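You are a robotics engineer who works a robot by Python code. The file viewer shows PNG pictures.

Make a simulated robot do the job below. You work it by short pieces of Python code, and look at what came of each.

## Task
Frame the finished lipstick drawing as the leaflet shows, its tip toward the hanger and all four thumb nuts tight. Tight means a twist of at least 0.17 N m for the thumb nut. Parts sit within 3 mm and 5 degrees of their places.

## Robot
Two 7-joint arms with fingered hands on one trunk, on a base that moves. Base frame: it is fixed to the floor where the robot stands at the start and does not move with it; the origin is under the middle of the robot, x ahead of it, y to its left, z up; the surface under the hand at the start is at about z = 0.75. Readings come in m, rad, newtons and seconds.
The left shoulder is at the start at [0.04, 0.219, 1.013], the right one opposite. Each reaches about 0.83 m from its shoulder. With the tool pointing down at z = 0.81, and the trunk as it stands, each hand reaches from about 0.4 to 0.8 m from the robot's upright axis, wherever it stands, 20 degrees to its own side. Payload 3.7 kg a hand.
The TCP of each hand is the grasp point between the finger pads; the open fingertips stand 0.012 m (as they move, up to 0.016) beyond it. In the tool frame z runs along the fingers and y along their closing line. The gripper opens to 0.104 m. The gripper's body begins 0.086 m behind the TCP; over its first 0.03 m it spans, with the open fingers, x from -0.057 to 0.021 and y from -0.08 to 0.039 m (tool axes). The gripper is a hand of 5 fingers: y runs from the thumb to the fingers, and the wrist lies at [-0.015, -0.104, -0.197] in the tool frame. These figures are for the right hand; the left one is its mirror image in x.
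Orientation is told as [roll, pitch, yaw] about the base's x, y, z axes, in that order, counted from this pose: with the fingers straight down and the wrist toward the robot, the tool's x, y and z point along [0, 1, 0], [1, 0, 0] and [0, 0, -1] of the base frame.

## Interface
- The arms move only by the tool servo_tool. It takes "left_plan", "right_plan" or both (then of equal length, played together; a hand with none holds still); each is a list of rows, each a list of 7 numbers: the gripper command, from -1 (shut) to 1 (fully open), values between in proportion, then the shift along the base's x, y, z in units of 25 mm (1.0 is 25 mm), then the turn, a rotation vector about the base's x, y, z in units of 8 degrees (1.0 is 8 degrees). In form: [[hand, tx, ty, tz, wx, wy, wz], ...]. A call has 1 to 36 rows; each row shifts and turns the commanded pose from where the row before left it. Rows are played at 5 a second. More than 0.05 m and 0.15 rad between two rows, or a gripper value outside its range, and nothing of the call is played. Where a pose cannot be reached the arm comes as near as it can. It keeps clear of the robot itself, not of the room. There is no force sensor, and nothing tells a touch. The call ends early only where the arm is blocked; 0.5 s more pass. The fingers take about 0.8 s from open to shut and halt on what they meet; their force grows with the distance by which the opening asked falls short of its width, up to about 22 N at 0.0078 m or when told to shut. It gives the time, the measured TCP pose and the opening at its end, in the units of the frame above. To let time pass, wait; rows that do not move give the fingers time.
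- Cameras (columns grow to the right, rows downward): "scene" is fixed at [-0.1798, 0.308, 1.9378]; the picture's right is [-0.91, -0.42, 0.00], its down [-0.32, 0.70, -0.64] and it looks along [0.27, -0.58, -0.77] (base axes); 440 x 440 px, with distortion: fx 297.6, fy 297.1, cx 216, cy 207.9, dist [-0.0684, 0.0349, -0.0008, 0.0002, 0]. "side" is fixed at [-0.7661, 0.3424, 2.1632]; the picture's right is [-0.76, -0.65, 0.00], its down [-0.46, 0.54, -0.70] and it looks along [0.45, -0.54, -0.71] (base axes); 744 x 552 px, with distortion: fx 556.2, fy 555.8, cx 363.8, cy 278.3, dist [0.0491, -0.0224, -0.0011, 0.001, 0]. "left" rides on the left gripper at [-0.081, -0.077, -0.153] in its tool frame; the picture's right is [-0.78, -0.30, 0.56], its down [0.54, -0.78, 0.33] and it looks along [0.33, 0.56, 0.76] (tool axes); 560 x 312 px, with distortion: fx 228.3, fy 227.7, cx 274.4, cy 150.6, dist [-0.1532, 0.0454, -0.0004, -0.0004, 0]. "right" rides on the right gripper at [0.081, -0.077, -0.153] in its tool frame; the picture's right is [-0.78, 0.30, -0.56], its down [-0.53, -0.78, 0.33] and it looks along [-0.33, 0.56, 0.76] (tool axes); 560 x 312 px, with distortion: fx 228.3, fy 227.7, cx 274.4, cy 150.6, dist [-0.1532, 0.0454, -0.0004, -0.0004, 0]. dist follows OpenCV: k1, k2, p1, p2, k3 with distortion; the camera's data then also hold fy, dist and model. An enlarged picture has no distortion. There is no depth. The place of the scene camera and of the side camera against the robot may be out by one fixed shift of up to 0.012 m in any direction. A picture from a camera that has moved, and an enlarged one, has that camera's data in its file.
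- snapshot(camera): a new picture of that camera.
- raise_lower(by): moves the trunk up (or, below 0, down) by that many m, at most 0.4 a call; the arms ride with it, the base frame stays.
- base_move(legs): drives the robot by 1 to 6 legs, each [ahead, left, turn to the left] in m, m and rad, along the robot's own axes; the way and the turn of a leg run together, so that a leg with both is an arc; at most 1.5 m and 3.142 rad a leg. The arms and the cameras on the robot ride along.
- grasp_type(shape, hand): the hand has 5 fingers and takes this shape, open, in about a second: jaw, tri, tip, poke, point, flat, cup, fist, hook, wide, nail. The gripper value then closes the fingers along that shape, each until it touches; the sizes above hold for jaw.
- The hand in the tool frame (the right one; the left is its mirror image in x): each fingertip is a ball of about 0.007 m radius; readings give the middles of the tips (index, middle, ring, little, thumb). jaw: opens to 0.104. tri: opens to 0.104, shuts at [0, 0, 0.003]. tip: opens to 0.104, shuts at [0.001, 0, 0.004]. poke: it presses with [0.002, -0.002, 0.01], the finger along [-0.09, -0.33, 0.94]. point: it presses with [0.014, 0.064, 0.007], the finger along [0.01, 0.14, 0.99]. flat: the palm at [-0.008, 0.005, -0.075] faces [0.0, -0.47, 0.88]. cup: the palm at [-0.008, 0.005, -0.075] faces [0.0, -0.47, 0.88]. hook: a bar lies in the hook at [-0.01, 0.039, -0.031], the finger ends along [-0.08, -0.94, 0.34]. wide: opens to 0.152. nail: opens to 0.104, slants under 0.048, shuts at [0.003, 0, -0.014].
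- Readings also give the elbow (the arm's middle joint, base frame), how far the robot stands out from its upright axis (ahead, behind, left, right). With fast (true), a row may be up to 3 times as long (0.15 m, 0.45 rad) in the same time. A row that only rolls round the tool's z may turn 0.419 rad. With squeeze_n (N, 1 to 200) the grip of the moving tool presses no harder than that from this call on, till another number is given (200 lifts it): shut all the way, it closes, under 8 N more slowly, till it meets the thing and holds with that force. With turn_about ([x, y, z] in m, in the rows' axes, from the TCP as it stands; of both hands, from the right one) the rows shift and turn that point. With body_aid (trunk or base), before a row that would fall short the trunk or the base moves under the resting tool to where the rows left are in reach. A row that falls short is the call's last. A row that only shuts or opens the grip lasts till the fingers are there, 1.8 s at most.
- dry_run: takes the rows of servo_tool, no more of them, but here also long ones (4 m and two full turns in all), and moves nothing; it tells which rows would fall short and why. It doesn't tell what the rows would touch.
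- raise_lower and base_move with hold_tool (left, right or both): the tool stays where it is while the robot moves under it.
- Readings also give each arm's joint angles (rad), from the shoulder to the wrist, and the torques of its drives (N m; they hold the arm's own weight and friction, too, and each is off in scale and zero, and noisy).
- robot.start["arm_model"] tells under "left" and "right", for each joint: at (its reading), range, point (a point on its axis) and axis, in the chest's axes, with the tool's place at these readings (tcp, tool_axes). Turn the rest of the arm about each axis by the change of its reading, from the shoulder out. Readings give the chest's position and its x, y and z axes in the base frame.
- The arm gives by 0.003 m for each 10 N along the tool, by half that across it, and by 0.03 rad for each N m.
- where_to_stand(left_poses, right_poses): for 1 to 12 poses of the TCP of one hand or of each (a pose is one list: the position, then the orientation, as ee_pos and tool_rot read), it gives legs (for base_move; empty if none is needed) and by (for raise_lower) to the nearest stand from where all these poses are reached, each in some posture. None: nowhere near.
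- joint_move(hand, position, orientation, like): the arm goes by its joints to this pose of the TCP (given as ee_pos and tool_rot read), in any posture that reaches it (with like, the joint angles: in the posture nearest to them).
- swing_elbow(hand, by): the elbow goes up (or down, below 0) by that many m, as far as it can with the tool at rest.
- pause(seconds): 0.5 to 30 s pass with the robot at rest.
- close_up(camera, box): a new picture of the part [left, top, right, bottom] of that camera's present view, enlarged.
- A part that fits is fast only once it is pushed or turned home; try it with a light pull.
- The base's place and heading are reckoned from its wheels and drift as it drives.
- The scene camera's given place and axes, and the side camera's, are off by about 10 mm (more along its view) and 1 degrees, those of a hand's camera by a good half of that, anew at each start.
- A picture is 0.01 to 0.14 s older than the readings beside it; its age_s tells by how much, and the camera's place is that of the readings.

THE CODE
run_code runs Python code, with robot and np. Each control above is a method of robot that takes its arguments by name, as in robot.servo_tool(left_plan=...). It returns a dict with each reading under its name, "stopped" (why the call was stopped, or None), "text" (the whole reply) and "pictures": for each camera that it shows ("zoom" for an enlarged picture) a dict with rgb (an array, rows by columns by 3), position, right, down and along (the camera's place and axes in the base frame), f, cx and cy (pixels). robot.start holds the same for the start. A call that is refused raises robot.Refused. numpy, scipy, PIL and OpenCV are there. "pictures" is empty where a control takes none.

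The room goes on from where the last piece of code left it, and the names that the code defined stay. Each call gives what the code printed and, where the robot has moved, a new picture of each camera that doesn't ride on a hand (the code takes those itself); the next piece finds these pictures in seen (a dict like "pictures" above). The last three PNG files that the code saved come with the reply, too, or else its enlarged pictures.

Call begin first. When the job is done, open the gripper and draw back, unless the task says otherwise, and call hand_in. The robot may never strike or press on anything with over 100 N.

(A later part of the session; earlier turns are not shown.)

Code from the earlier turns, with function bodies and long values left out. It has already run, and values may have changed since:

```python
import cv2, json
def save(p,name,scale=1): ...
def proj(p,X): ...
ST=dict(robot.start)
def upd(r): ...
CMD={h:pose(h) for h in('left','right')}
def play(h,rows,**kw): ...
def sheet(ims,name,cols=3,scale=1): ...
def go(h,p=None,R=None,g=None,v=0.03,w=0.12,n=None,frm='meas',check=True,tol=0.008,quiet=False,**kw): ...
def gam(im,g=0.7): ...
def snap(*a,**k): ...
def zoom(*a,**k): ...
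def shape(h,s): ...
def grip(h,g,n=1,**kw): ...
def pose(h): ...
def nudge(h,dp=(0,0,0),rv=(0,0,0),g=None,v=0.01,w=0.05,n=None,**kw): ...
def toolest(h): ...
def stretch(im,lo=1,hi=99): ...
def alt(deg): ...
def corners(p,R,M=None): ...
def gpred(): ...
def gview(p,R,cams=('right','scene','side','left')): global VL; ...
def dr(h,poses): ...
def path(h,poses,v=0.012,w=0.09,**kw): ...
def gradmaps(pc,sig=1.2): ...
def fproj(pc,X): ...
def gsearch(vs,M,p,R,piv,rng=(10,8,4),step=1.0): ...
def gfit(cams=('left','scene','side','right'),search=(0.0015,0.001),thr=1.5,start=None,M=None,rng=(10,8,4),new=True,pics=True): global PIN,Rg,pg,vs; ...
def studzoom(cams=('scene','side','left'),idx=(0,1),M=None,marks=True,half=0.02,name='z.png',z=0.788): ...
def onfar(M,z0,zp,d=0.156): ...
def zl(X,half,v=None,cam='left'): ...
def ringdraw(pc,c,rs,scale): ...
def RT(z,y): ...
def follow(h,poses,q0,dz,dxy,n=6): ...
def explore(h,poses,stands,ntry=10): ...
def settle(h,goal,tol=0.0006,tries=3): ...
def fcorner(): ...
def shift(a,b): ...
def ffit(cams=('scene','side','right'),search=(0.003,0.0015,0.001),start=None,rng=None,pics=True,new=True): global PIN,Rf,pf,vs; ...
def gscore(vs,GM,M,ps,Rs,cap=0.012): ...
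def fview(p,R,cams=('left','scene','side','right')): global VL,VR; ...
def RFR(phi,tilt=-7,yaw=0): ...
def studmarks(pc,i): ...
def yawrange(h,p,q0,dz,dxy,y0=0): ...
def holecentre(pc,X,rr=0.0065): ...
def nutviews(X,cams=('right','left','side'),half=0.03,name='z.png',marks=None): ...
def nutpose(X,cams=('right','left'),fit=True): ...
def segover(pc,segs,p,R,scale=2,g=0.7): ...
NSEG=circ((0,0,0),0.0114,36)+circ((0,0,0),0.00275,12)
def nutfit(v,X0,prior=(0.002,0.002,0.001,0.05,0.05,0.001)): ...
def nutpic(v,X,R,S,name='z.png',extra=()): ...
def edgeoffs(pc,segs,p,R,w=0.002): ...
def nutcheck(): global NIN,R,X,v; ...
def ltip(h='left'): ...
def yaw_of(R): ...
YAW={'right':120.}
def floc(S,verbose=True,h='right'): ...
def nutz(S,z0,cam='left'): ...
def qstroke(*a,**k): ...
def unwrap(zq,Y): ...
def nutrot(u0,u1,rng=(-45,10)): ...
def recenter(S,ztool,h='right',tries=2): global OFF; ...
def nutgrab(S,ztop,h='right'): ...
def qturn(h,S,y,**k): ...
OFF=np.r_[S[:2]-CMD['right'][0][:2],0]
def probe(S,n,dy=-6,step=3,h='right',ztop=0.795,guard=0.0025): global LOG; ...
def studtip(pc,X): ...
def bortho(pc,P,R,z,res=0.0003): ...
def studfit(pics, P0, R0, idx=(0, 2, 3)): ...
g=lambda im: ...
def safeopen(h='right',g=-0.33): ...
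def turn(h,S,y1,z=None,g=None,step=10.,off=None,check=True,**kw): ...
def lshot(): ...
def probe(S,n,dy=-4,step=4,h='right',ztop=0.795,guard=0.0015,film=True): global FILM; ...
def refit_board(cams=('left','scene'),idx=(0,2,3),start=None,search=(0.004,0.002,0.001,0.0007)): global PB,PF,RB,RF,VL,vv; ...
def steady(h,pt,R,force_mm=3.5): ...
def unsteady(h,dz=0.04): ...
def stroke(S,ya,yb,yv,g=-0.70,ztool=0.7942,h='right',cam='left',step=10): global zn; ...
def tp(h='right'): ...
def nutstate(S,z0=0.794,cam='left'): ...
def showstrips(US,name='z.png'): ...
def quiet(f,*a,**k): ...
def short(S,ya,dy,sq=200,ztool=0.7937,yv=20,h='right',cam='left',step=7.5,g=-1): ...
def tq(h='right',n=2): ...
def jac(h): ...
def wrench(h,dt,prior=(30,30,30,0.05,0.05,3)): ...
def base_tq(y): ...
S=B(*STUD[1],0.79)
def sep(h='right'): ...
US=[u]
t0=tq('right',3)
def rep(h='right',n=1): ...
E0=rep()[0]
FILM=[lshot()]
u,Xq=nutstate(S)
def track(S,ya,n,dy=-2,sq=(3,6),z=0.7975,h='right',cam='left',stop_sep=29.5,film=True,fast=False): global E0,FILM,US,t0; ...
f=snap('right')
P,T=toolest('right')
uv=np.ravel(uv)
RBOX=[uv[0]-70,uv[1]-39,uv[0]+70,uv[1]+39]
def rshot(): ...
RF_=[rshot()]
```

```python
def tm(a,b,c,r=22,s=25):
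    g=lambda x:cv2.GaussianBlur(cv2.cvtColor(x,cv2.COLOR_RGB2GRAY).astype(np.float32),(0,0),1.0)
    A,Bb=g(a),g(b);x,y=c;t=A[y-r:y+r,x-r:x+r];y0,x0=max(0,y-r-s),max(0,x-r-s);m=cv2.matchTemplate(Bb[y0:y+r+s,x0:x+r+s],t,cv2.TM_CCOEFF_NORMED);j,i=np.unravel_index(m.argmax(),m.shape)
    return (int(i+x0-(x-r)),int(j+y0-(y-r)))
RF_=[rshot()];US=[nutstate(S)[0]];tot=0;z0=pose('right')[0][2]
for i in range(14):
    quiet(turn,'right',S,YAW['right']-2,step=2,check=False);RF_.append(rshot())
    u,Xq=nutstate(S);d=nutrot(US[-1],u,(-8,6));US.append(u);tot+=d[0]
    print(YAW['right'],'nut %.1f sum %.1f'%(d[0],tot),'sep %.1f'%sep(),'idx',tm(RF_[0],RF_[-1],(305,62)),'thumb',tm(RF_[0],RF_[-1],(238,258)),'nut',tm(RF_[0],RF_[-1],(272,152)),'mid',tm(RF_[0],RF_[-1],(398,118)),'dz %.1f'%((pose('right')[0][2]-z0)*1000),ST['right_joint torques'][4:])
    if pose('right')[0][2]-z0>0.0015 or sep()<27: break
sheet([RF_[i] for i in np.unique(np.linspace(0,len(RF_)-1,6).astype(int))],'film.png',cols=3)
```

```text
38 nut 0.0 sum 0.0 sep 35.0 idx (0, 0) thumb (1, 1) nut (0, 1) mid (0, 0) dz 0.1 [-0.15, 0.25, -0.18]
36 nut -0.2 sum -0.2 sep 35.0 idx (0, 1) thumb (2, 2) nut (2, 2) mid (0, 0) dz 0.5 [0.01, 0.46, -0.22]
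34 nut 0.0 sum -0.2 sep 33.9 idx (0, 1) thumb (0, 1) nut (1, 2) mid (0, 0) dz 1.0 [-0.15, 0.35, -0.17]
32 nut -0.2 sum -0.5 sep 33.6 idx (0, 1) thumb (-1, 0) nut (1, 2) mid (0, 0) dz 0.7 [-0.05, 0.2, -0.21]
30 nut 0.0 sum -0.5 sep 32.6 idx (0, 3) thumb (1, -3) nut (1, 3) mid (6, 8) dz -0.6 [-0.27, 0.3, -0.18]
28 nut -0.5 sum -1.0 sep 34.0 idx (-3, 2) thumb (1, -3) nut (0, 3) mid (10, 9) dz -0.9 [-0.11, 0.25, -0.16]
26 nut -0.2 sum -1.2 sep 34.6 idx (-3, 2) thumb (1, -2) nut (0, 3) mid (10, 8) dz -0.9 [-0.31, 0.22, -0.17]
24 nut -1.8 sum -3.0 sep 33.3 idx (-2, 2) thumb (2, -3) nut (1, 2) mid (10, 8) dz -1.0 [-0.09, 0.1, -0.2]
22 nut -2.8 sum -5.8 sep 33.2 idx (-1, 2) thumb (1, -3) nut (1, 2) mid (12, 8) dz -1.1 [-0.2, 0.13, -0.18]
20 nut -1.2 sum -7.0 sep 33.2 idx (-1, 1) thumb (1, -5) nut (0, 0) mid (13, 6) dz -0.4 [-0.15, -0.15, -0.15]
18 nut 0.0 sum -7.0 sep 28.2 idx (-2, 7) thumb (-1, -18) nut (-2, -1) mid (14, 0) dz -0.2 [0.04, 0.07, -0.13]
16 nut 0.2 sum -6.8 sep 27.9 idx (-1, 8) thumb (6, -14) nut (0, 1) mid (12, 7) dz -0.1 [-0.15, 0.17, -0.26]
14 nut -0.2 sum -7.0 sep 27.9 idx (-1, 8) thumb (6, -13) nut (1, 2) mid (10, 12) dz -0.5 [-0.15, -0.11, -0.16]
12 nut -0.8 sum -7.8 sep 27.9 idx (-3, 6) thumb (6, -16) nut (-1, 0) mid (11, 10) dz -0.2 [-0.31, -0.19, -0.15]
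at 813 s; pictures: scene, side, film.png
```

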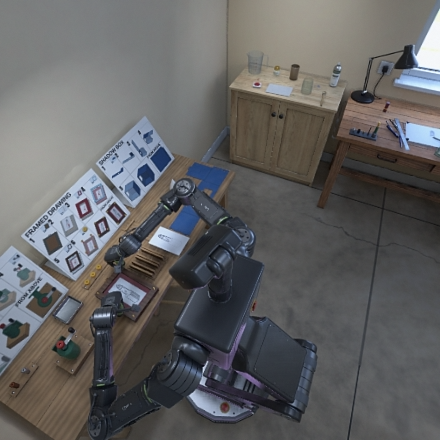

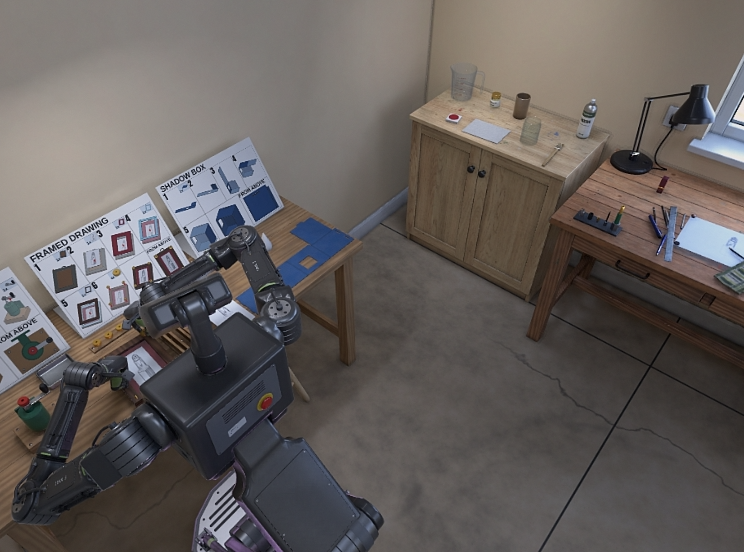

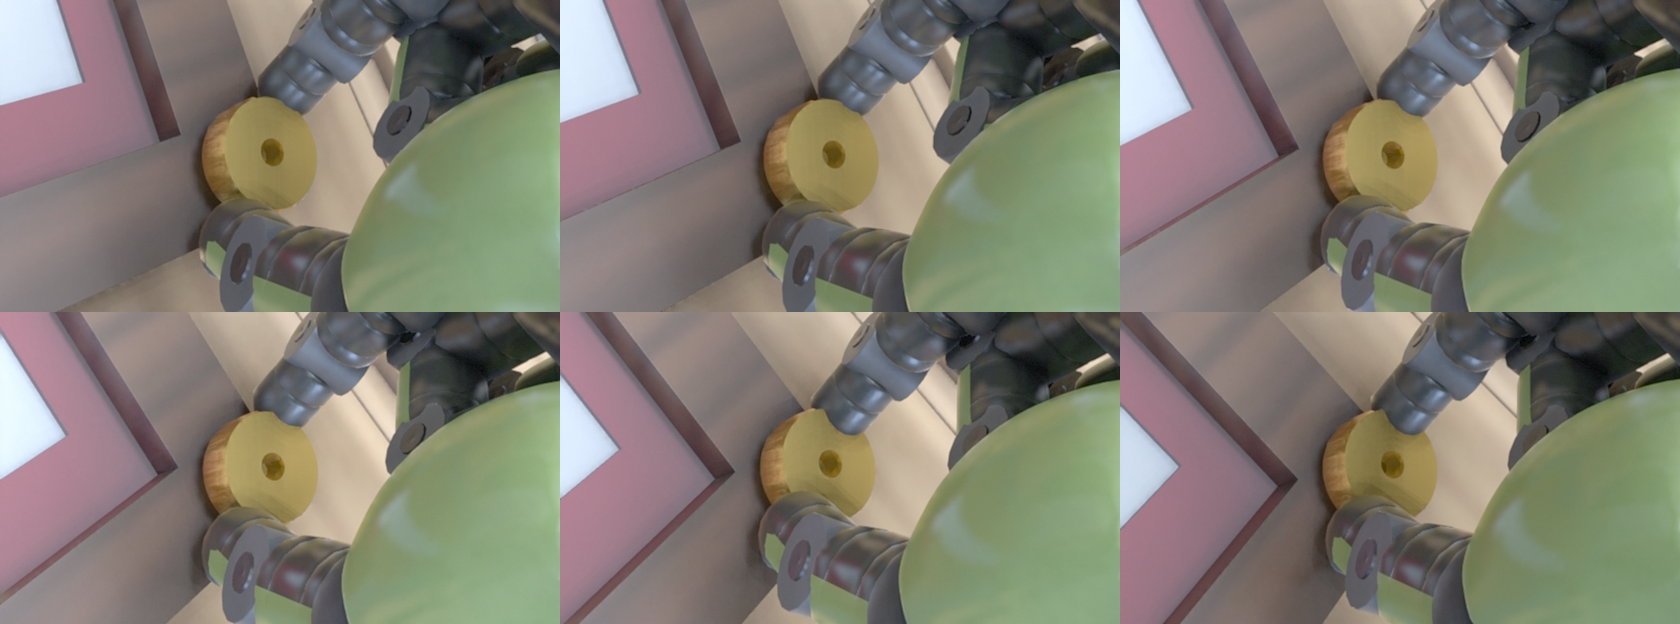

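```python
R0=rshot();RF2=[R0]
for sq in [6,5,3,1.5,6,10]:
    r=quiet(grip,'right',-1,n=3,squeeze_n=sq);RF2.append(rshot())
    print(sq,'sep %.1f'%sep(),'idx',tm(RF_[0],RF2[-1],(305,62)),'thumb',tm(RF_[0],RF2[-1],(238,258)),'nut',tm(RF_[0],RF2[-1],(272,152)),'mid',tm(RF_[0],RF2[-1],(398,118)))
print(r['text'])
sheet(RF2[1:],'film.png',cols=3)
```

```text
6 sep 28.6 idx (-2, 7) thumb (6, -16) nut (-1, 0) mid (11, 10)
5 sep 28.6 idx (-3, 8) thumb (2, -16) nut (-2, 0) mid (9, 9)
3 sep 28.7 idx (-2, 8) thumb (3, -12) nut (-2, 0) mid (2, 4)
1.5 sep 30.6 idx (-2, 6) thumb (0, -9) nut (-2, 0) mid (-4, -2)
6 sep 29.3 idx (-2, 10) thumb (4, -16) nut (-1, 0) mid (7, 10)
10 sep 27.8 idx (-3, 10) thumb (4, -18) nut (-2, 0) mid (9, 8)
time_s: 819.3
left_ee_pos: [0.3563, 0.0865, 0.789]
left_tool_rot: [0.006, -0.008, -0.878]
left_opening: 0.0
left_shape: poke
left_fingertips: [[-0.0038, -0.0072, -0.001], [0.0088, -0.0029, -0.047], [0.0246, -0.0063, -0.055], [0.0369, -0.0081, -0.061], [-0.0062, -0.0034, -0.0416]]
left_joint angles: [0.682, 0.682, -0.813, 2.122, 0.911, -1.319, 0.178]
left_joint torques: [10.24, 4.02, 3.25, 3.5, -0.12, 0.14, 0.21]
left_elbow: [0.1477, 0.4082, 0.8842]
right_ee_pos: [0.4768, -0.0575, 0.796]
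right_tool_rot: [-0.005, 0.001, 0.208]
right_opening: 0.0156
right_shape: tip
right_fingertips: [[0.0003, 0.0127, 0.0032], [-0.0076, -0.0018, -0.0584], [-0.0249, -0.0038, -0.0658], [-0.0365, -0.0047, -0.0708], [0.0001, -0.0151, 0.003]]
right_joint angles: [1.597, 0.504, -1.861, 1.752, 0.894, -1.04, 1.306]
right_joint torques: [15.26, 0.32, 6.05, 0.43, -0.21, -0.12, -0.23]
right_elbow: [0.2676, -0.3545, 1.0729]
right joints allow a turn about the tool's z of: [2.443, -2.443]
trunk travel left (down, up): [-0.311, 0.161]
robot x, y, heading: [-0.0585, 0.0036, 0.004]
stands out: [0.582, 0.393, 0.485, 0.425]
chest position: [-0.0586, 0.0007, 1.0723]
chest axes: [[1.0, 0.0035, -0.0018], [-0.0035, 1.0, -0.0004], [0.0018, 0.0004, 1.0]]
at 819 s; pictures: scene, side, film.png
```

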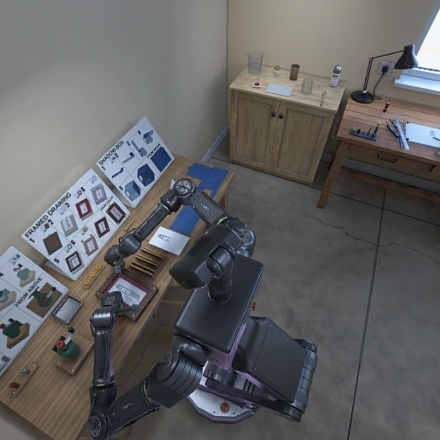

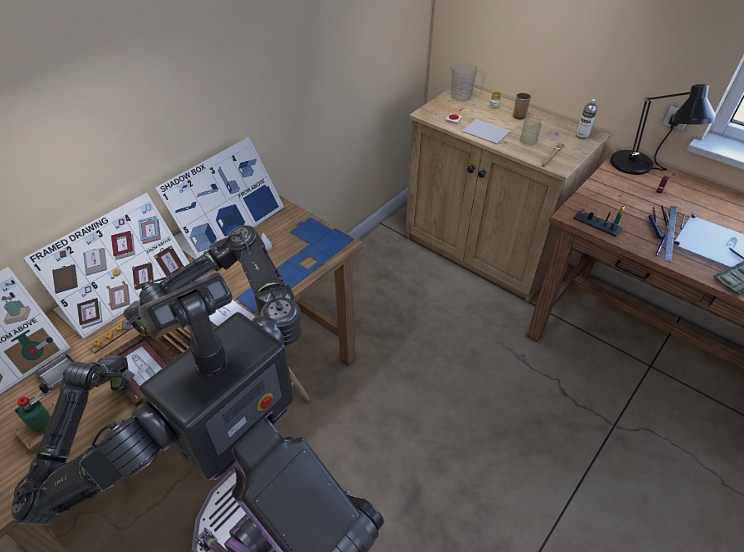

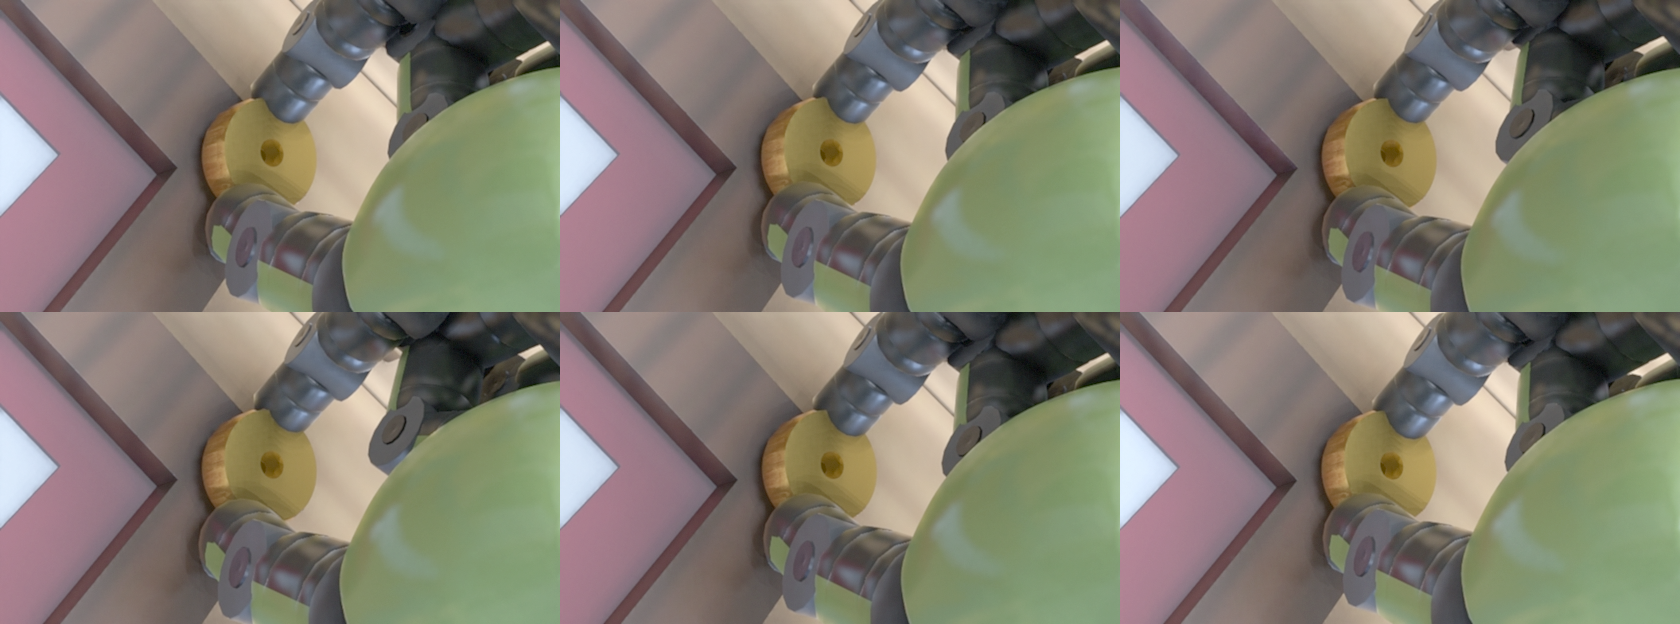

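```python
quiet(grip,'right',-0.33)
quiet(grip,'right',-1,n=2,squeeze_n=3);print('regrip same yaw sep',sep());quiet(grip,'right',-0.33)
quiet(recenter,S,0.798,'right',3)
t0=tq('right',3)
for s in (3,6,7.5): quiet(grip,'right',-1,n=2,squeeze_n=s)
p0=pose('right')[0];R0=rshot();RF2=[R0]
def rp(tag):
    t=tq('right',2);w,sd=wrench('right',t-t0);RF2.append(rshot())
    print(tag,'F',w[:3].round(1),'Mz %.2f'%w[5],'d',((pose('right')[0]-p0)*1000).round(1),'sep %.1f'%sep(),'nut',tm(R0,RF2[-1],(272,152)),'idx',tm(R0,RF2[-1],(305,62)),'thumb',tm(R0,RF2[-1],(238,258)))
rp('grip')
for i in range(3):
    nudge('right',(0,0,-0.001),quiet=True);rp('down %d'%(i+1))
upd(robot.pause(seconds=3));rp('wait')
quiet(grip,'right',-0.33);rp('open')
sheet(RF2[:6],'film.png',cols=3)
```

```text
regrip same yaw sep 34.5
grip F [-2.9 -0.2  0.3] Mz -0.03 d [0. 0. 0.] sep 33.0 nut (0, 0) idx (0, 0) thumb (0, 0)
down 1 F [-2.8  0.6 -0.7] Mz -0.03 d [ 0.2  0.1 -0.5] sep 33.0 nut (2, 1) idx (0, 0) thumb (0, 1)
down 2 F [-2.9  0.6 -0.7] Mz -0.02 d [ 0.2  0.1 -0.5] sep 33.0 nut (2, 1) idx (0, 0) thumb (0, 1)
down 3 F [-3.6  0.6 -2.5] Mz -0.02 d [-0.   0.1 -1. ] sep 33.0 nut (4, 0) idx (0, 0) thumb (1, 1)
wait F [-3.4  0.8 -2.8] Mz -0.05 d [-0.   0.1 -0.9] sep 33.0 nut (3, 0) idx (0, 0) thumb (0, 0)
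open F [ 0.1 -0.   0.1] Mz -0.01 d [-0.4  1.2 -2.7] sep 50.5 nut (12, -5) idx (-5, -16) thumb (25, 25)
at 841 s; pictures: scene, side, film.png
```

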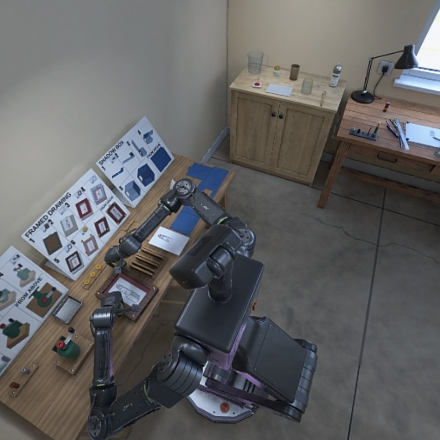

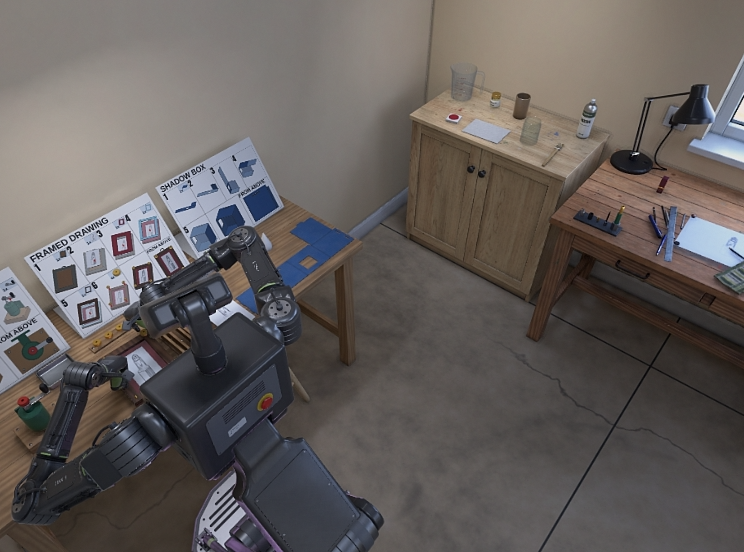

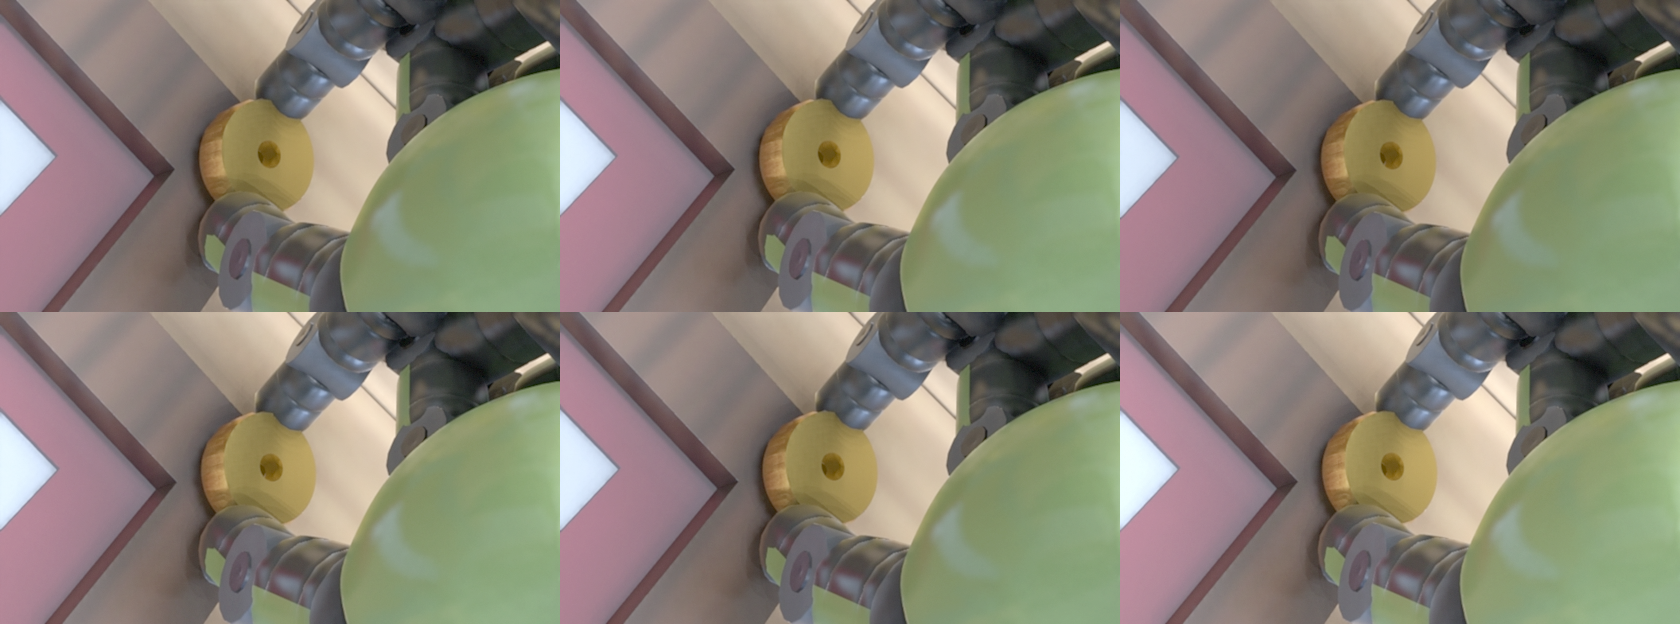

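```python
nudge('right',(0,0,0.03),quiet=True)
zn=nutz(S,0.794,'left');zr=nutz(S,0.795,'right')
out=[]
for cam in ['left','right']:
    w=floc(S,False,cam);zq=w['zz'][3];uv=np.ravel(proj(zq,(S-[0,0,0.004])[None]));r=75
    im=np.asarray(zq['rgb'])[max(0,int(uv[1])-r):int(uv[1])+r,max(0,int(uv[0])-r):int(uv[0])+r]
    out.append(cv2.resize(gam(im,0.5),None,fx=5,fy=5,interpolation=cv2.INTER_CUBIC))
    o=np.array(zq['position']);print(cam,o,np.degrees(np.arctan2(o[2]-0.785,np.linalg.norm((o-S)[:2]))))
sheet(out,'gap.png',cols=2)
print(len(NSEG),np.round(NSEG[:3],4) if isinstance(NSEG,np.ndarray) else NSEG[:3])
```

```text
nut top above stud tip mm 4.37 lateral [0.45 0.69]
  nut top above stud tip mm 4.25 lateral [0.37 0.51]
left [0.2379 0.101  0.946 ] 29.675897458769366
right [0.3869 0.0089 0.9731] 60.229254278295976
48 [(array([0.0114, 0.    , 0.    ]), array([0.0113, 0.002 , 0.    ])), (array([0.0113, 0.002 , 0.    ]), array([0.0108, 0.0039, 0.    ])), (array([0.0108, 0.0039, 0.    ]), array([0.0099, 0.0057, 0.    ]))]
at 842 s; pictures: scene, side, gap.png
```

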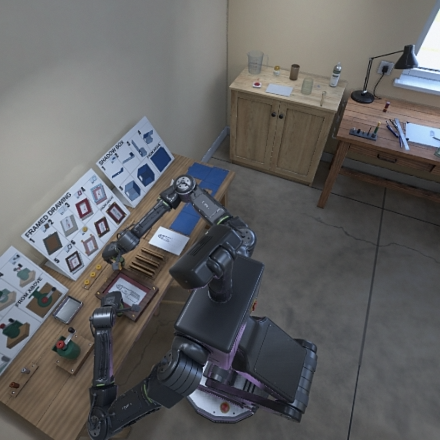

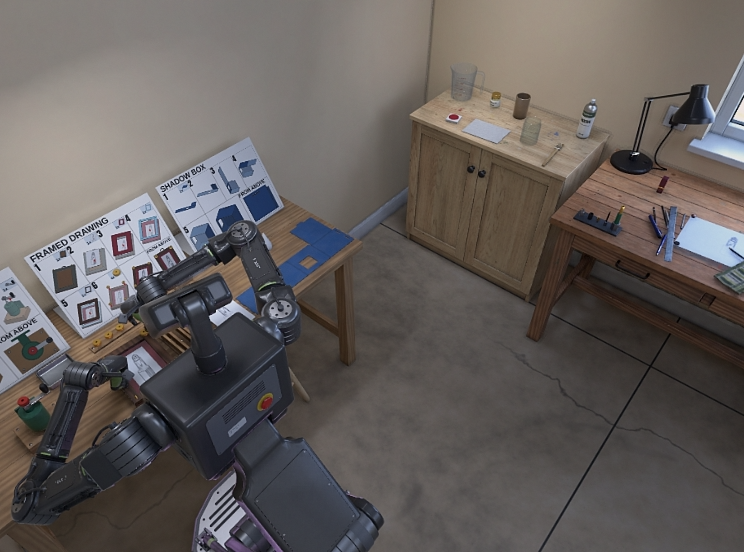

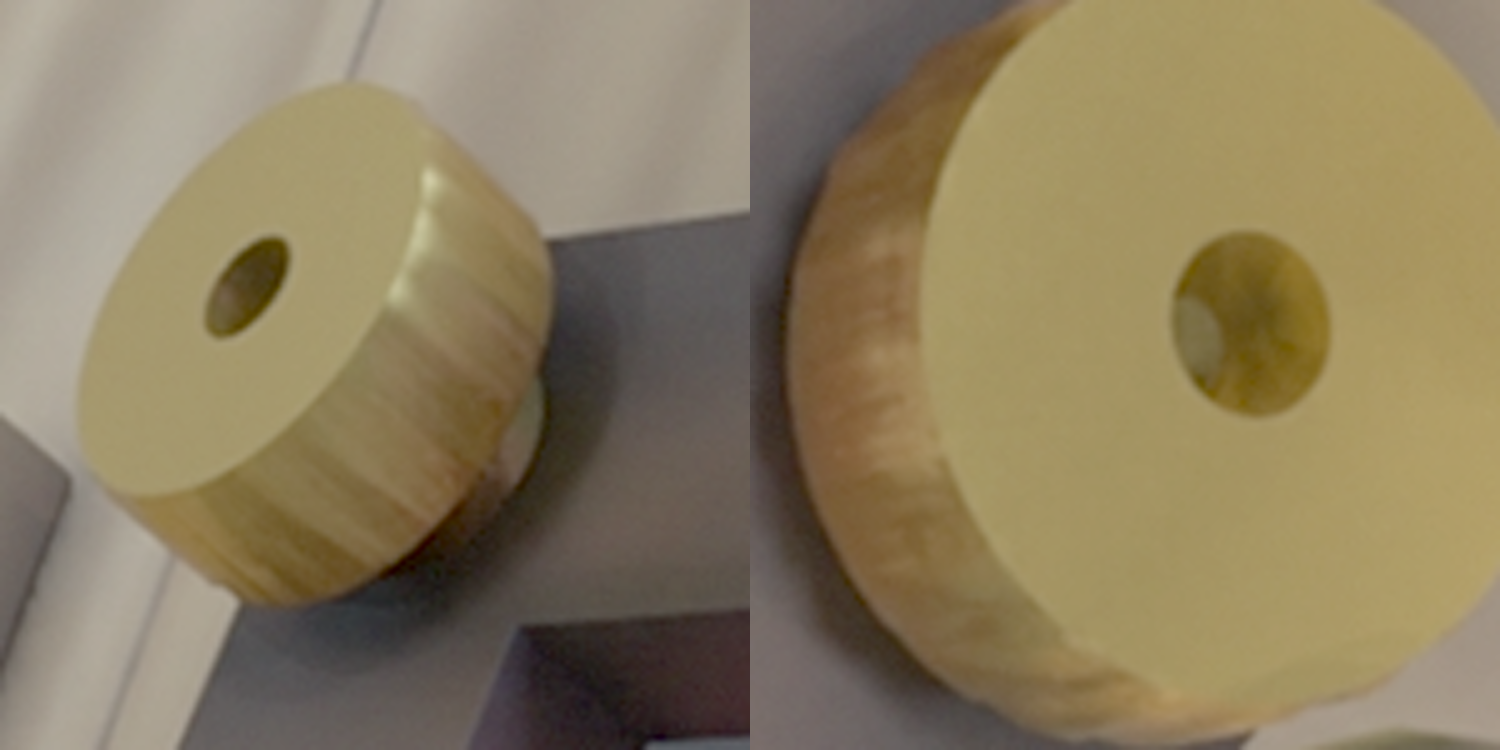

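```python
print(len(US))
rows=[]
for u in US:
    c=u[3];L=np.log(c[...,:2].sum(-1)+10);L=L-cv2.GaussianBlur(L,(0,0),sigmaX=25,sigmaY=1)
    rows.append(np.hstack([cv2.resize(np.clip(c*1.8,0,255).astype(np.uint8),None,fx=1.6,fy=2),cv2.resize(np.clip(L*900+128,0,255).astype(np.uint8),None,fx=1.6,fy=2)[...,None].repeat(3,2)]))
save({'rgb':np.vstack(rows)},'z.png')
```

```text
15
at 842 s; pictures: z.png
```

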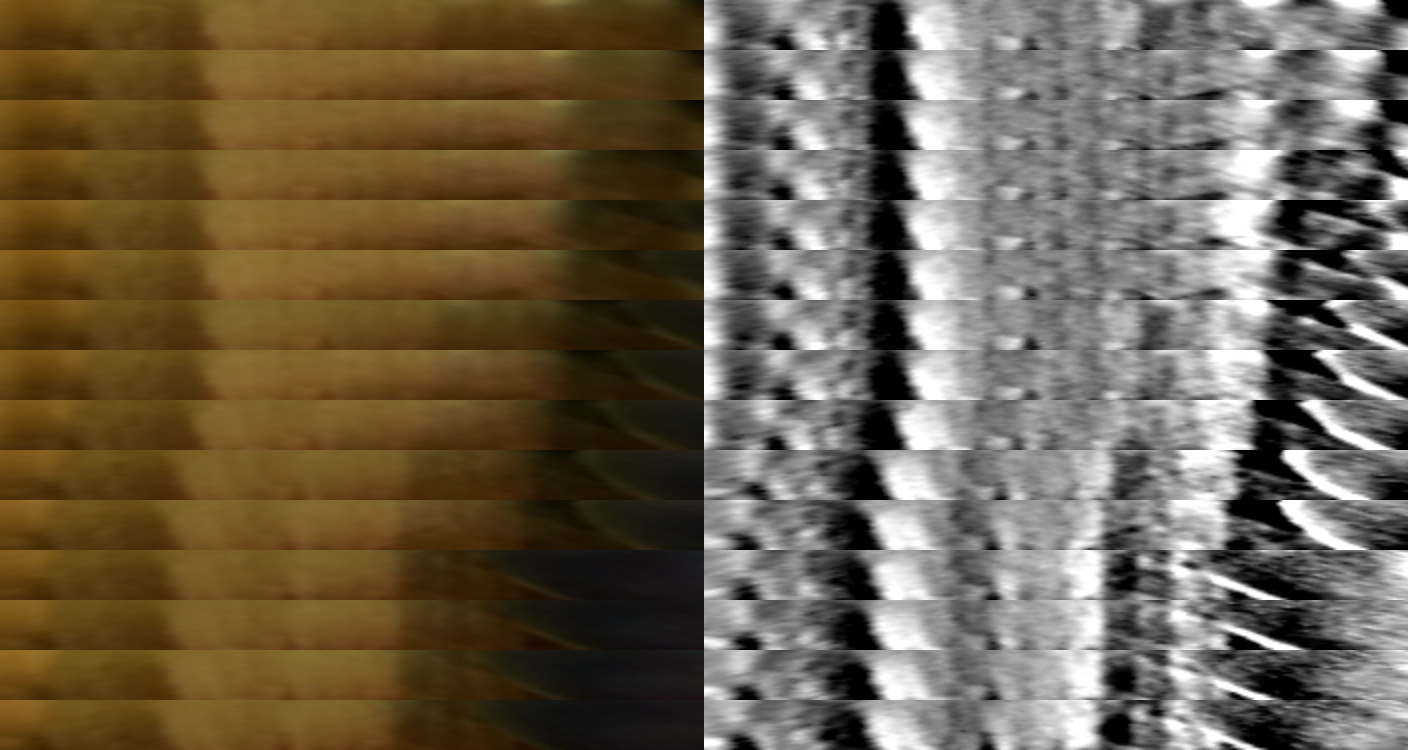

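```python
quiet(turn,'right',S,30,step=10)
shape('right','tri');quiet(grip,'right',-0.33);print(tp())
def sliptest(sqs,z=0.799,n=6,g=-1):
    global t0
    quiet(recenter,S,z,'right',3);t0=tq('right',2)
    for s in sqs: quiet(grip,'right',g,n=2,squeeze_n=s)
    p0=pose('right')[0];R0=rshot();F=[R0];c0=CMD['right'][0].copy()
    for i in range(n+1):
        if i: nudge('right',(0,0,-0.0012),quiet=True,tol=0.02)
        t=tq('right',1);w,sd=wrench('right',t-t0);F.append(rshot());d=(pose('right')[0]-p0)*1000
        print(i,'F',w[:3].round(1),'d',d.round(1),'sep %.1f'%sep(),'nut',tm(R0,F[-1],(272,152)),'thumb',tm(R0,F[-1],(238,258)),tp())
        if d[2]<-(z-0.7935)*1000 or d[2]>2: break
    go('right',c0,CMD['right'][1],frm='cmd',quiet=True,tol=0.02);quiet(safeopen,'right');return F
F=sliptest((3,6,7.5));sheet([F[0],F[len(F)//2],F[-1]],'film.png')
```

```text
[[8.3, 23.4, 3.2], [-9.2, 23.6, 3.9], [0.0, -24.7, 3.2]]
0 F [ 0.  -1.  -0.4] d [0. 0. 0.] sep 33.0 nut (0, 0) thumb (0, 0) [[8.2, 15.6, 3.3], [-9.1, 15.7, 3.9], [0.2, -17.4, 3.5]]
1 F [ 0.2 -1.2 -2. ] d [ 0.3  0.1 -1.4] sep 31.1 nut (2, 0) thumb (0, 0) [[8.2, 15.6, 3.3], [-9.1, 15.7, 3.9], [0.1, -15.5, 2.7]]
2 F [-0.7 -0.7 -3.9] d [ 1.2 -0.2 -3. ] sep 30.4 nut (4, 0) thumb (0, 1) [[8.5, 13.7, 4.2], [-9.5, 15.2, 3.7], [0.2, -16.7, 2.9]]
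3 F [-0.4 -0.5 -5.2] d [ 1.2  0.  -3.4] sep 30.4 nut (6, 1) thumb (0, 2) [[8.5, 13.7, 4.2], [-9.5, 15.2, 3.7], [0.2, -16.7, 2.9]]
4 F [ 0.4 -1.2 -6.6] d [ 0.1  0.  -2.5] sep 30.4 nut (7, 1) thumb (0, 3) [[8.5, 13.7, 4.2], [-9.5, 15.2, 3.7], [0.2, -16.7, 2.9]]
5 F [ 0.1 -0.3 -7. ] d [-0.   0.4 -2.9] sep 30.4 nut (9, 2) thumb (0, 3) [[8.5, 13.7, 4.2], [-9.5, 15.2, 3.7], [0.2, -16.7, 2.9]]
6 F [ 1.1 -0.5 -8.1] d [ 0.1  0.2 -3.8] sep 30.4 nut (12, 1) thumb (0, 3) [[8.5, 13.7, 4.2], [-9.5, 15.2, 3.7], [0.2, -16.7, 2.9]]
at 861 s; pictures: scene, side, film.png
```

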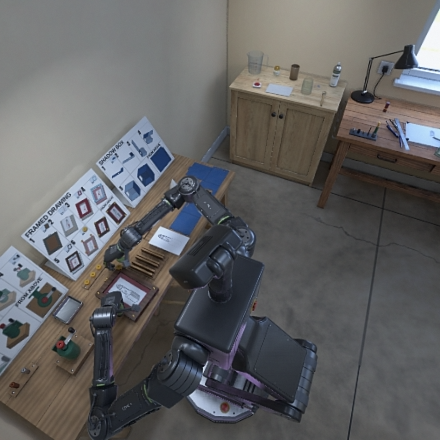

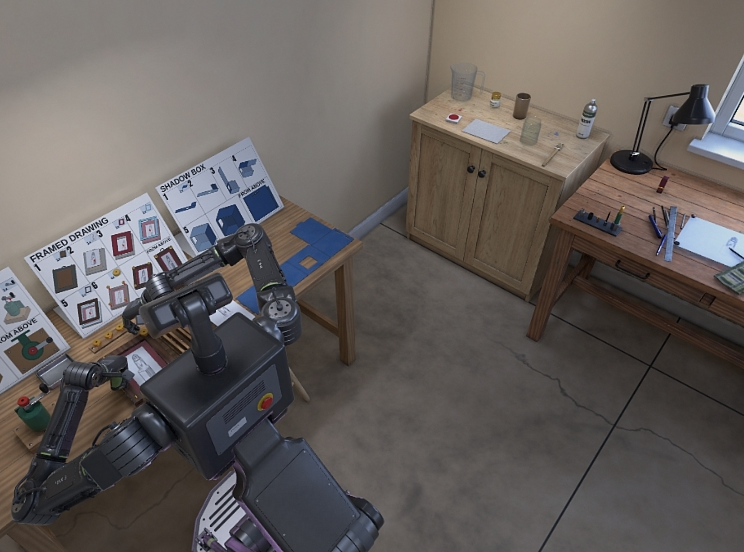

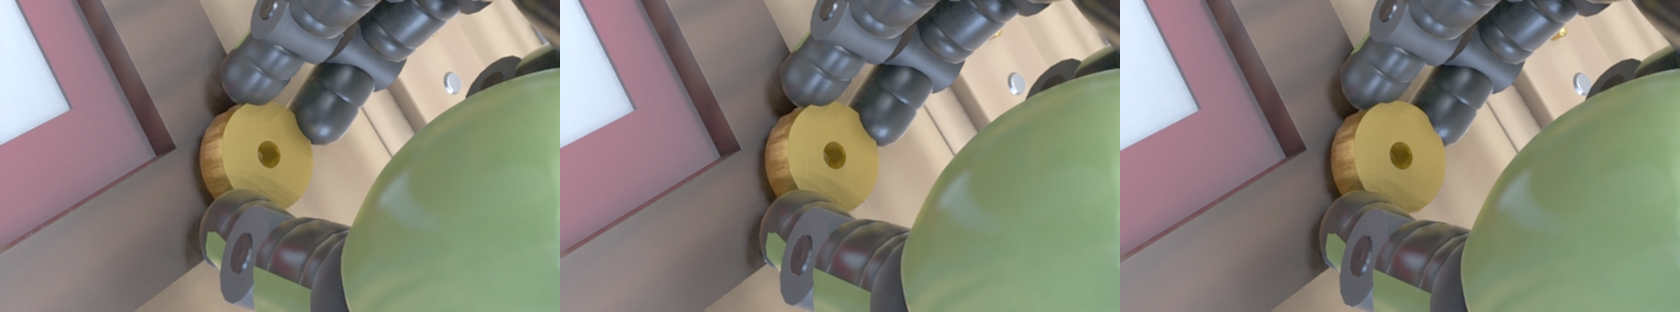

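```python
def sliptest(sqs,z=0.7985,steps=(-2,-2,-2,2,2,2),g=-1):
    global t0
    quiet(recenter,S,z,'right',3);t0=tq('right',2)
    for s in sqs: quiet(grip,'right',g,n=2,squeeze_n=s)
    p0=pose('right')[0];R0=rshot();F=[R0];c0=CMD['right'][0].copy()
    for i,dz in enumerate((0,)+tuple(steps)):
        if i: nudge('right',(0,0,dz/1000),quiet=True,tol=0.02)
        t=tq('right',1);w,sd=wrench('right',t-t0);F.append(rshot());d=(pose('right')[0]-p0)*1000
        print(dz,'F',w[:3].round(1),'d',d.round(1),'sep %.1f'%sep(),'nut',tm(R0,F[-1],(272,152)),'thumb',tm(R0,F[-1],(238,258)),'idx',tm(R0,F[-1],(255,60)),'mid',tm(R0,F[-1],(328,100)))
        if d[2]>2: break
    quiet(safeopen,'right');return F
F=sliptest((3,6,7.5));F2=sliptest((3,6,7.5,11,14));sheet([F[0],F[4],F[-1],F2[0],F2[min(4,len(F2)-1)],F2[-1]],'film.png')
```

```text
0 F [-0.7 -0.1 -0.6] d [0. 0. 0.] sep 33.3 nut (0, 0) thumb (0, 0) idx (0, 0) mid (0, 0)
-2 F [-0.3  1.3 -4. ] d [-1.5  1.  -2. ] sep 32.4 nut (2, 0) thumb (0, 0) idx (-1, 2) mid (-1, 0)
-2 F [-0.6  1.6 -5.2] d [-1.5  1.2 -2.5] sep 32.4 nut (4, 1) thumb (0, 0) idx (0, 3) mid (-1, 0)
-2 F [ 0.8  1.9 -8. ] d [ 0.2  1.7 -3.1] sep 32.4 nut (5, 2) thumb (0, 1) idx (0, 3) mid (-1, 1)
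2 F [ 0.3  1.  -4.9] d [ 0.2  1.5 -2.6] sep 32.4 nut (4, 2) thumb (0, 1) idx (-1, 4) mid (-1, 1)
2 F [ 1.   2.2 -3.5] d [-0.7  0.9 -1.7] sep 32.4 nut (3, 3) thumb (0, 2) idx (-1, 4) mid (-1, 1)
2 F [0.3 0.7 0.2] d [-0.3  0.8 -0.5] sep 31.6 nut (1, 1) thumb (0, 1) idx (-1, 0) mid (1, 5)
0 F [ 0.7 -2.1 -0.6] d [ 0.  -0.1  0. ] sep 30.9 nut (0, 0) thumb (0, 0) idx (0, 0) mid (0, 0)
-2 F [ 0.9 -1.4 -3.3] d [-0.1 -1.  -0.4] sep 30.9 nut (2, 0) thumb (0, 0) idx (0, 1) mid (0, 0)
-2 F [ 1.7 -1.5 -6.8] d [ 0.  -1.  -0.9] sep 32.0 nut (3, 1) thumb (-1, 0) idx (0, 1) mid (0, 1)
-2 F [ 2.5 -1.2 -8.6] d [ 0.  -2.6 -1.4] sep 32.0 nut (3, 1) thumb (-2, 0) idx (0, 2) mid (0, 1)
2 F [ 2.1 -1.9 -5.9] d [-0.1 -2.6 -1.2] sep 30.9 nut (3, 1) thumb (0, 1) idx (0, 2) mid (0, 1)
2 F [ 1.6 -2.5 -4.3] d [ 0.1 -2.  -0.4] sep 30.9 nut (3, 1) thumb (1, 1) idx (-1, 2) mid (0, 0)
2 F [-0.  -2.4 -0.9] d [-0.1 -1.8  0. ] sep 30.9 nut (3, 2) thumb (2, 1) idx (0, 2) mid (0, 0)
at 888 s; pictures: scene, side, film.png
```

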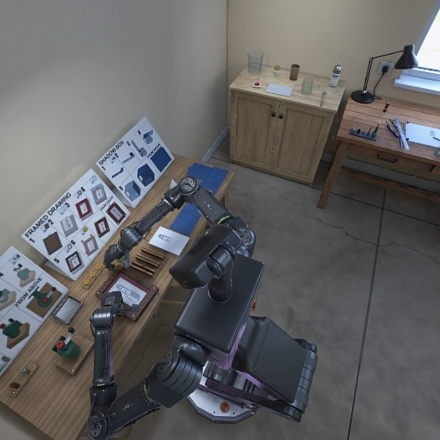

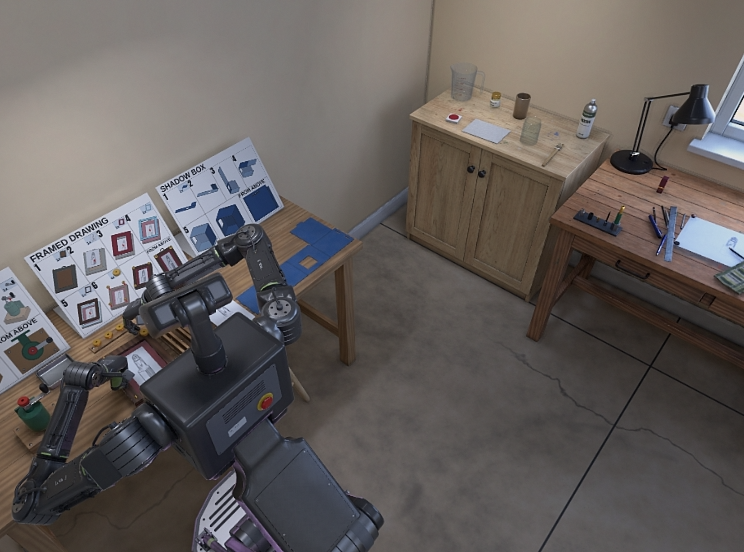

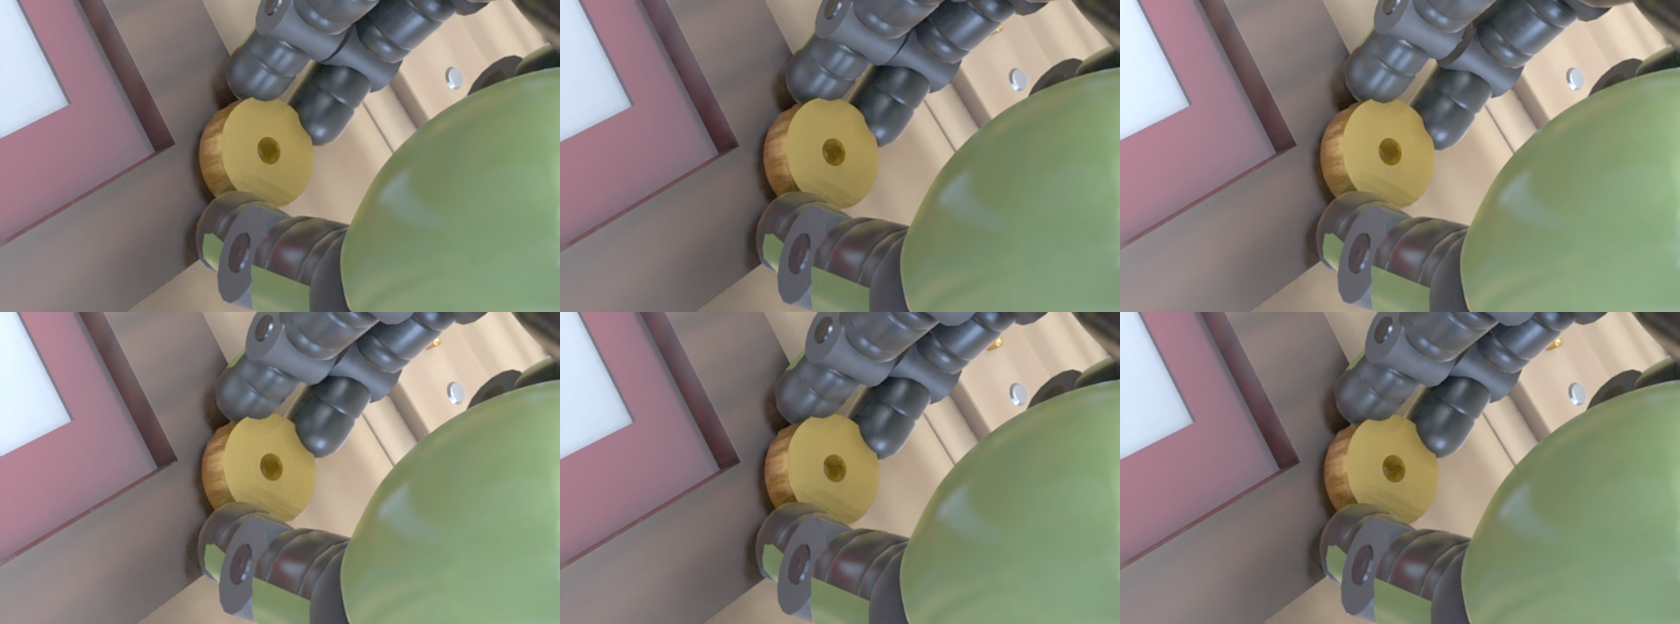

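```python
def track(S,ya,n,dy=-2,sq=(3,6,7.5,11,14),z=0.7965,h='right',cam='left',stop_sep=27.5,g=-1):
    global t0,E0,FILM,US,LOG
    quiet(turn,h,S,ya+3,step=12);quiet(turn,h,S,ya,step=3);quiet(recenter,S,z,h,3);t0=tq(h,2)
    for s in sq: quiet(grip,h,g,n=2,squeeze_n=s)
    E0=(pose(h)[0]-CMD[h][0]-OFF)*1000;US=[nutstate(S,cam=cam)[0]];tot=0;FILM=[rshot()];R0=FILM[0];LOG=[]
    for i in range(n+1):
        if i: quiet(turn,h,S,YAW[h]+dy,step=abs(dy),check=False)
        t=np.array(ST[h+'_joint torques'])
        dt=t-t0-(base_tq(YAW[h])-base_tq(ya));w,sd=wrench(h,dt);pm,Rm=pose(h);e=(pm-CMD[h][0]-OFF)*1000-E0
        u,Xq=nutstate(S,cam=cam);d=nutrot(US[-1],u,(dy-6,7+dy/2));US.append(u);tot+=d[0];FILM.append(rshot());c=FILM[-1]
        print(YAW[h],'nut %.1f sum %.1f'%(d[0],tot),'F',w[:3].round(1),'Mz %.2f'%w[5],'t7 %.2f'%t[6],'ye %.2f'%(yaw_of(Rm)-YAW[h]),'ez %.1f'%e[2],'sep %.1f'%sep(h),'nut',tm(R0,c,(272,152)),'th',tm(R0,c,(238,258)),'ix',tm(R0,c,(255,60)),'md',tm(R0,c,(328,100)))
        if e[2]>1.5 or sep(h)<stop_sep: break
    sheet([FILM[i] for i in np.unique(np.linspace(0,len(FILM)-1,6).astype(int))],'film.png',cols=3)
track(S,44,16)
```

```text
44 nut 0.0 sum 0.0 F [ 0.4  0.7 -0.3] Mz -0.04 t7 -0.13 ye 0.15 ez 0.0 sep 29.0 nut (0, 0) th (0, 0) ix (0, 0) md (0, 0)
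42 nut -2.0 sum -2.0 F [-0.8 -0.1  0.5] Mz -0.01 t7 -0.16 ye 0.14 ez 0.0 sep 29.0 nut (0, -1) th (0, -1) ix (0, 0) md (0, 0)
40 nut -2.5 sum -4.5 F [ 0.   1.6 -1.1] Mz -0.03 t7 -0.10 ye 0.20 ez 0.7 sep 23.2 nut (0, -1) th (0, -1) ix (0, 0) md (0, 0)
at 898 s; pictures: scene, side, film.png
```

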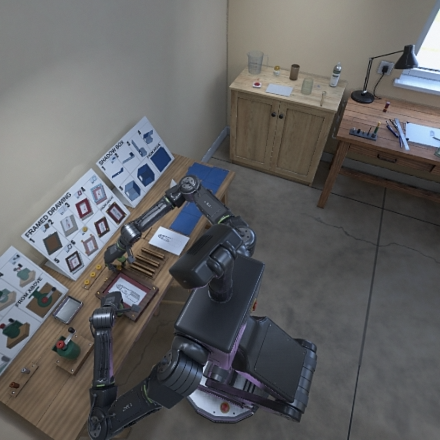

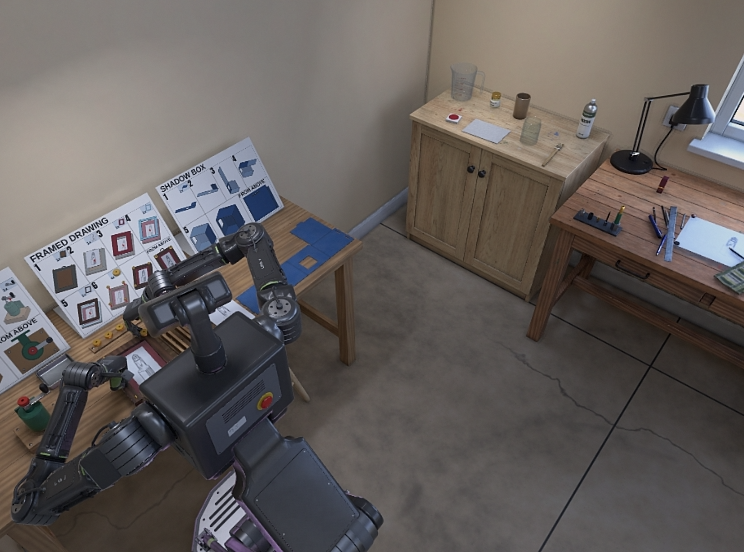

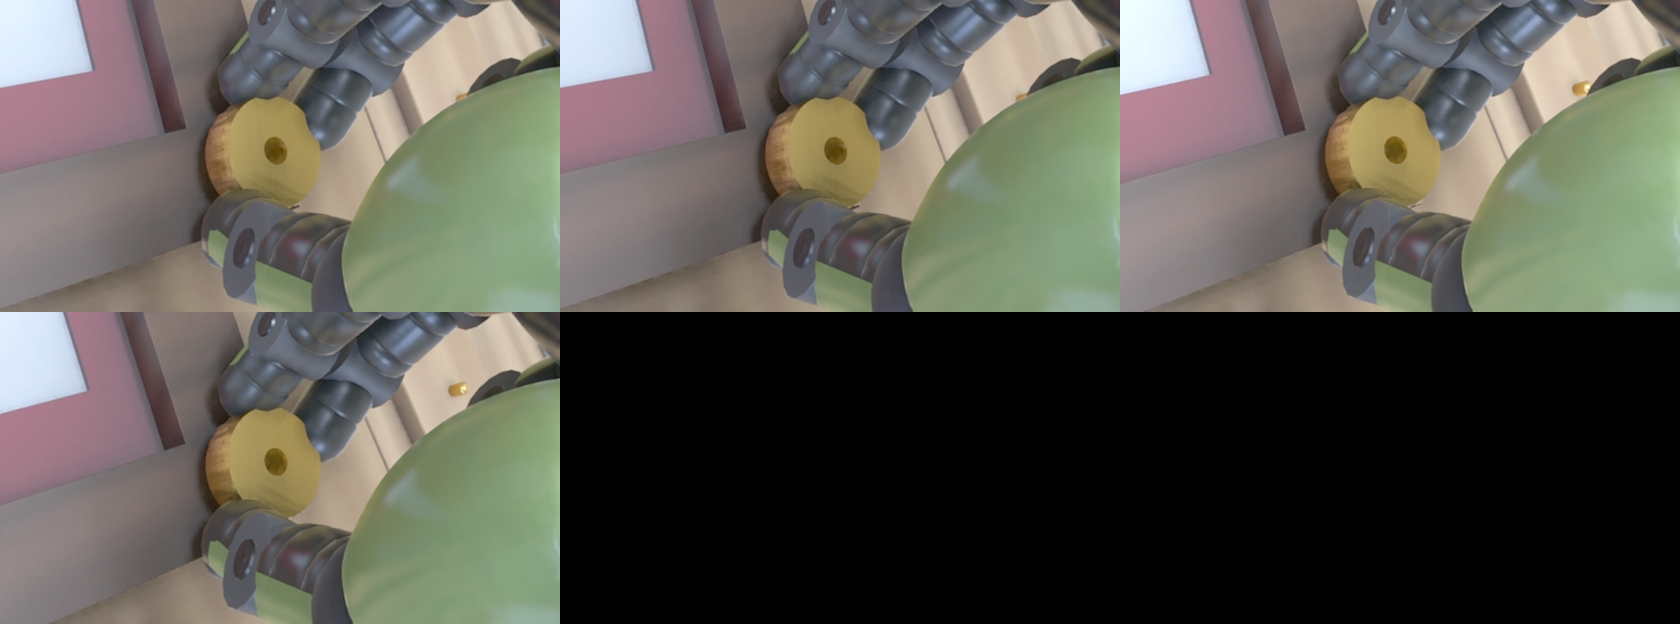

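```python
print(tp(),ST['time_s'])
r=robot.snapshot(camera='right');print({k:v for k,v in r.items() if k in('time_s','right_fingertips','right_opening')},r['text'][:300],{k:v for k,v in r['pictures']['right'].items() if k!='rgb'})
A=[rshot()];L_=[lshot()]
upd(robot.pause(seconds=0.5));print(tp(),(pose('right')[0]-CMD['right'][0]-OFF)*1000-E0);A.append(rshot());L_.append(lshot())
sheet(A+L_,'film.png',cols=2)
```

```text
[[9.4, 10.9, 4.3], [-8.5, 12.8, 3.0], [0.6, -12.3, 2.0]] 897.9
{} taken {'position': array([ 0.3628, -0.0453,  0.9475]), 'right': array([ 0.726 , -0.4023,  0.5577]), 'down': array([-0.2513, -0.9102, -0.3293]), 'along': array([ 0.64  ,  0.0989, -0.7619]), 'f': 228.3, 'cx': 274.4, 'cy': 150.6, 'fy': 227.7, 'dist': array([-0.1532,  0.0454, -0.0004, -0.0004,  0.    ]), 'model': 'radial', 'age_s': 0.083}
[[7.6, 2.8, 0.2], [-8.6, 4.8, -0.1], [0.2, 2.0, -2.3]] [ 3.3939 -1.1972  7.8   ]
at 899 s; pictures: scene, side, film.png
```

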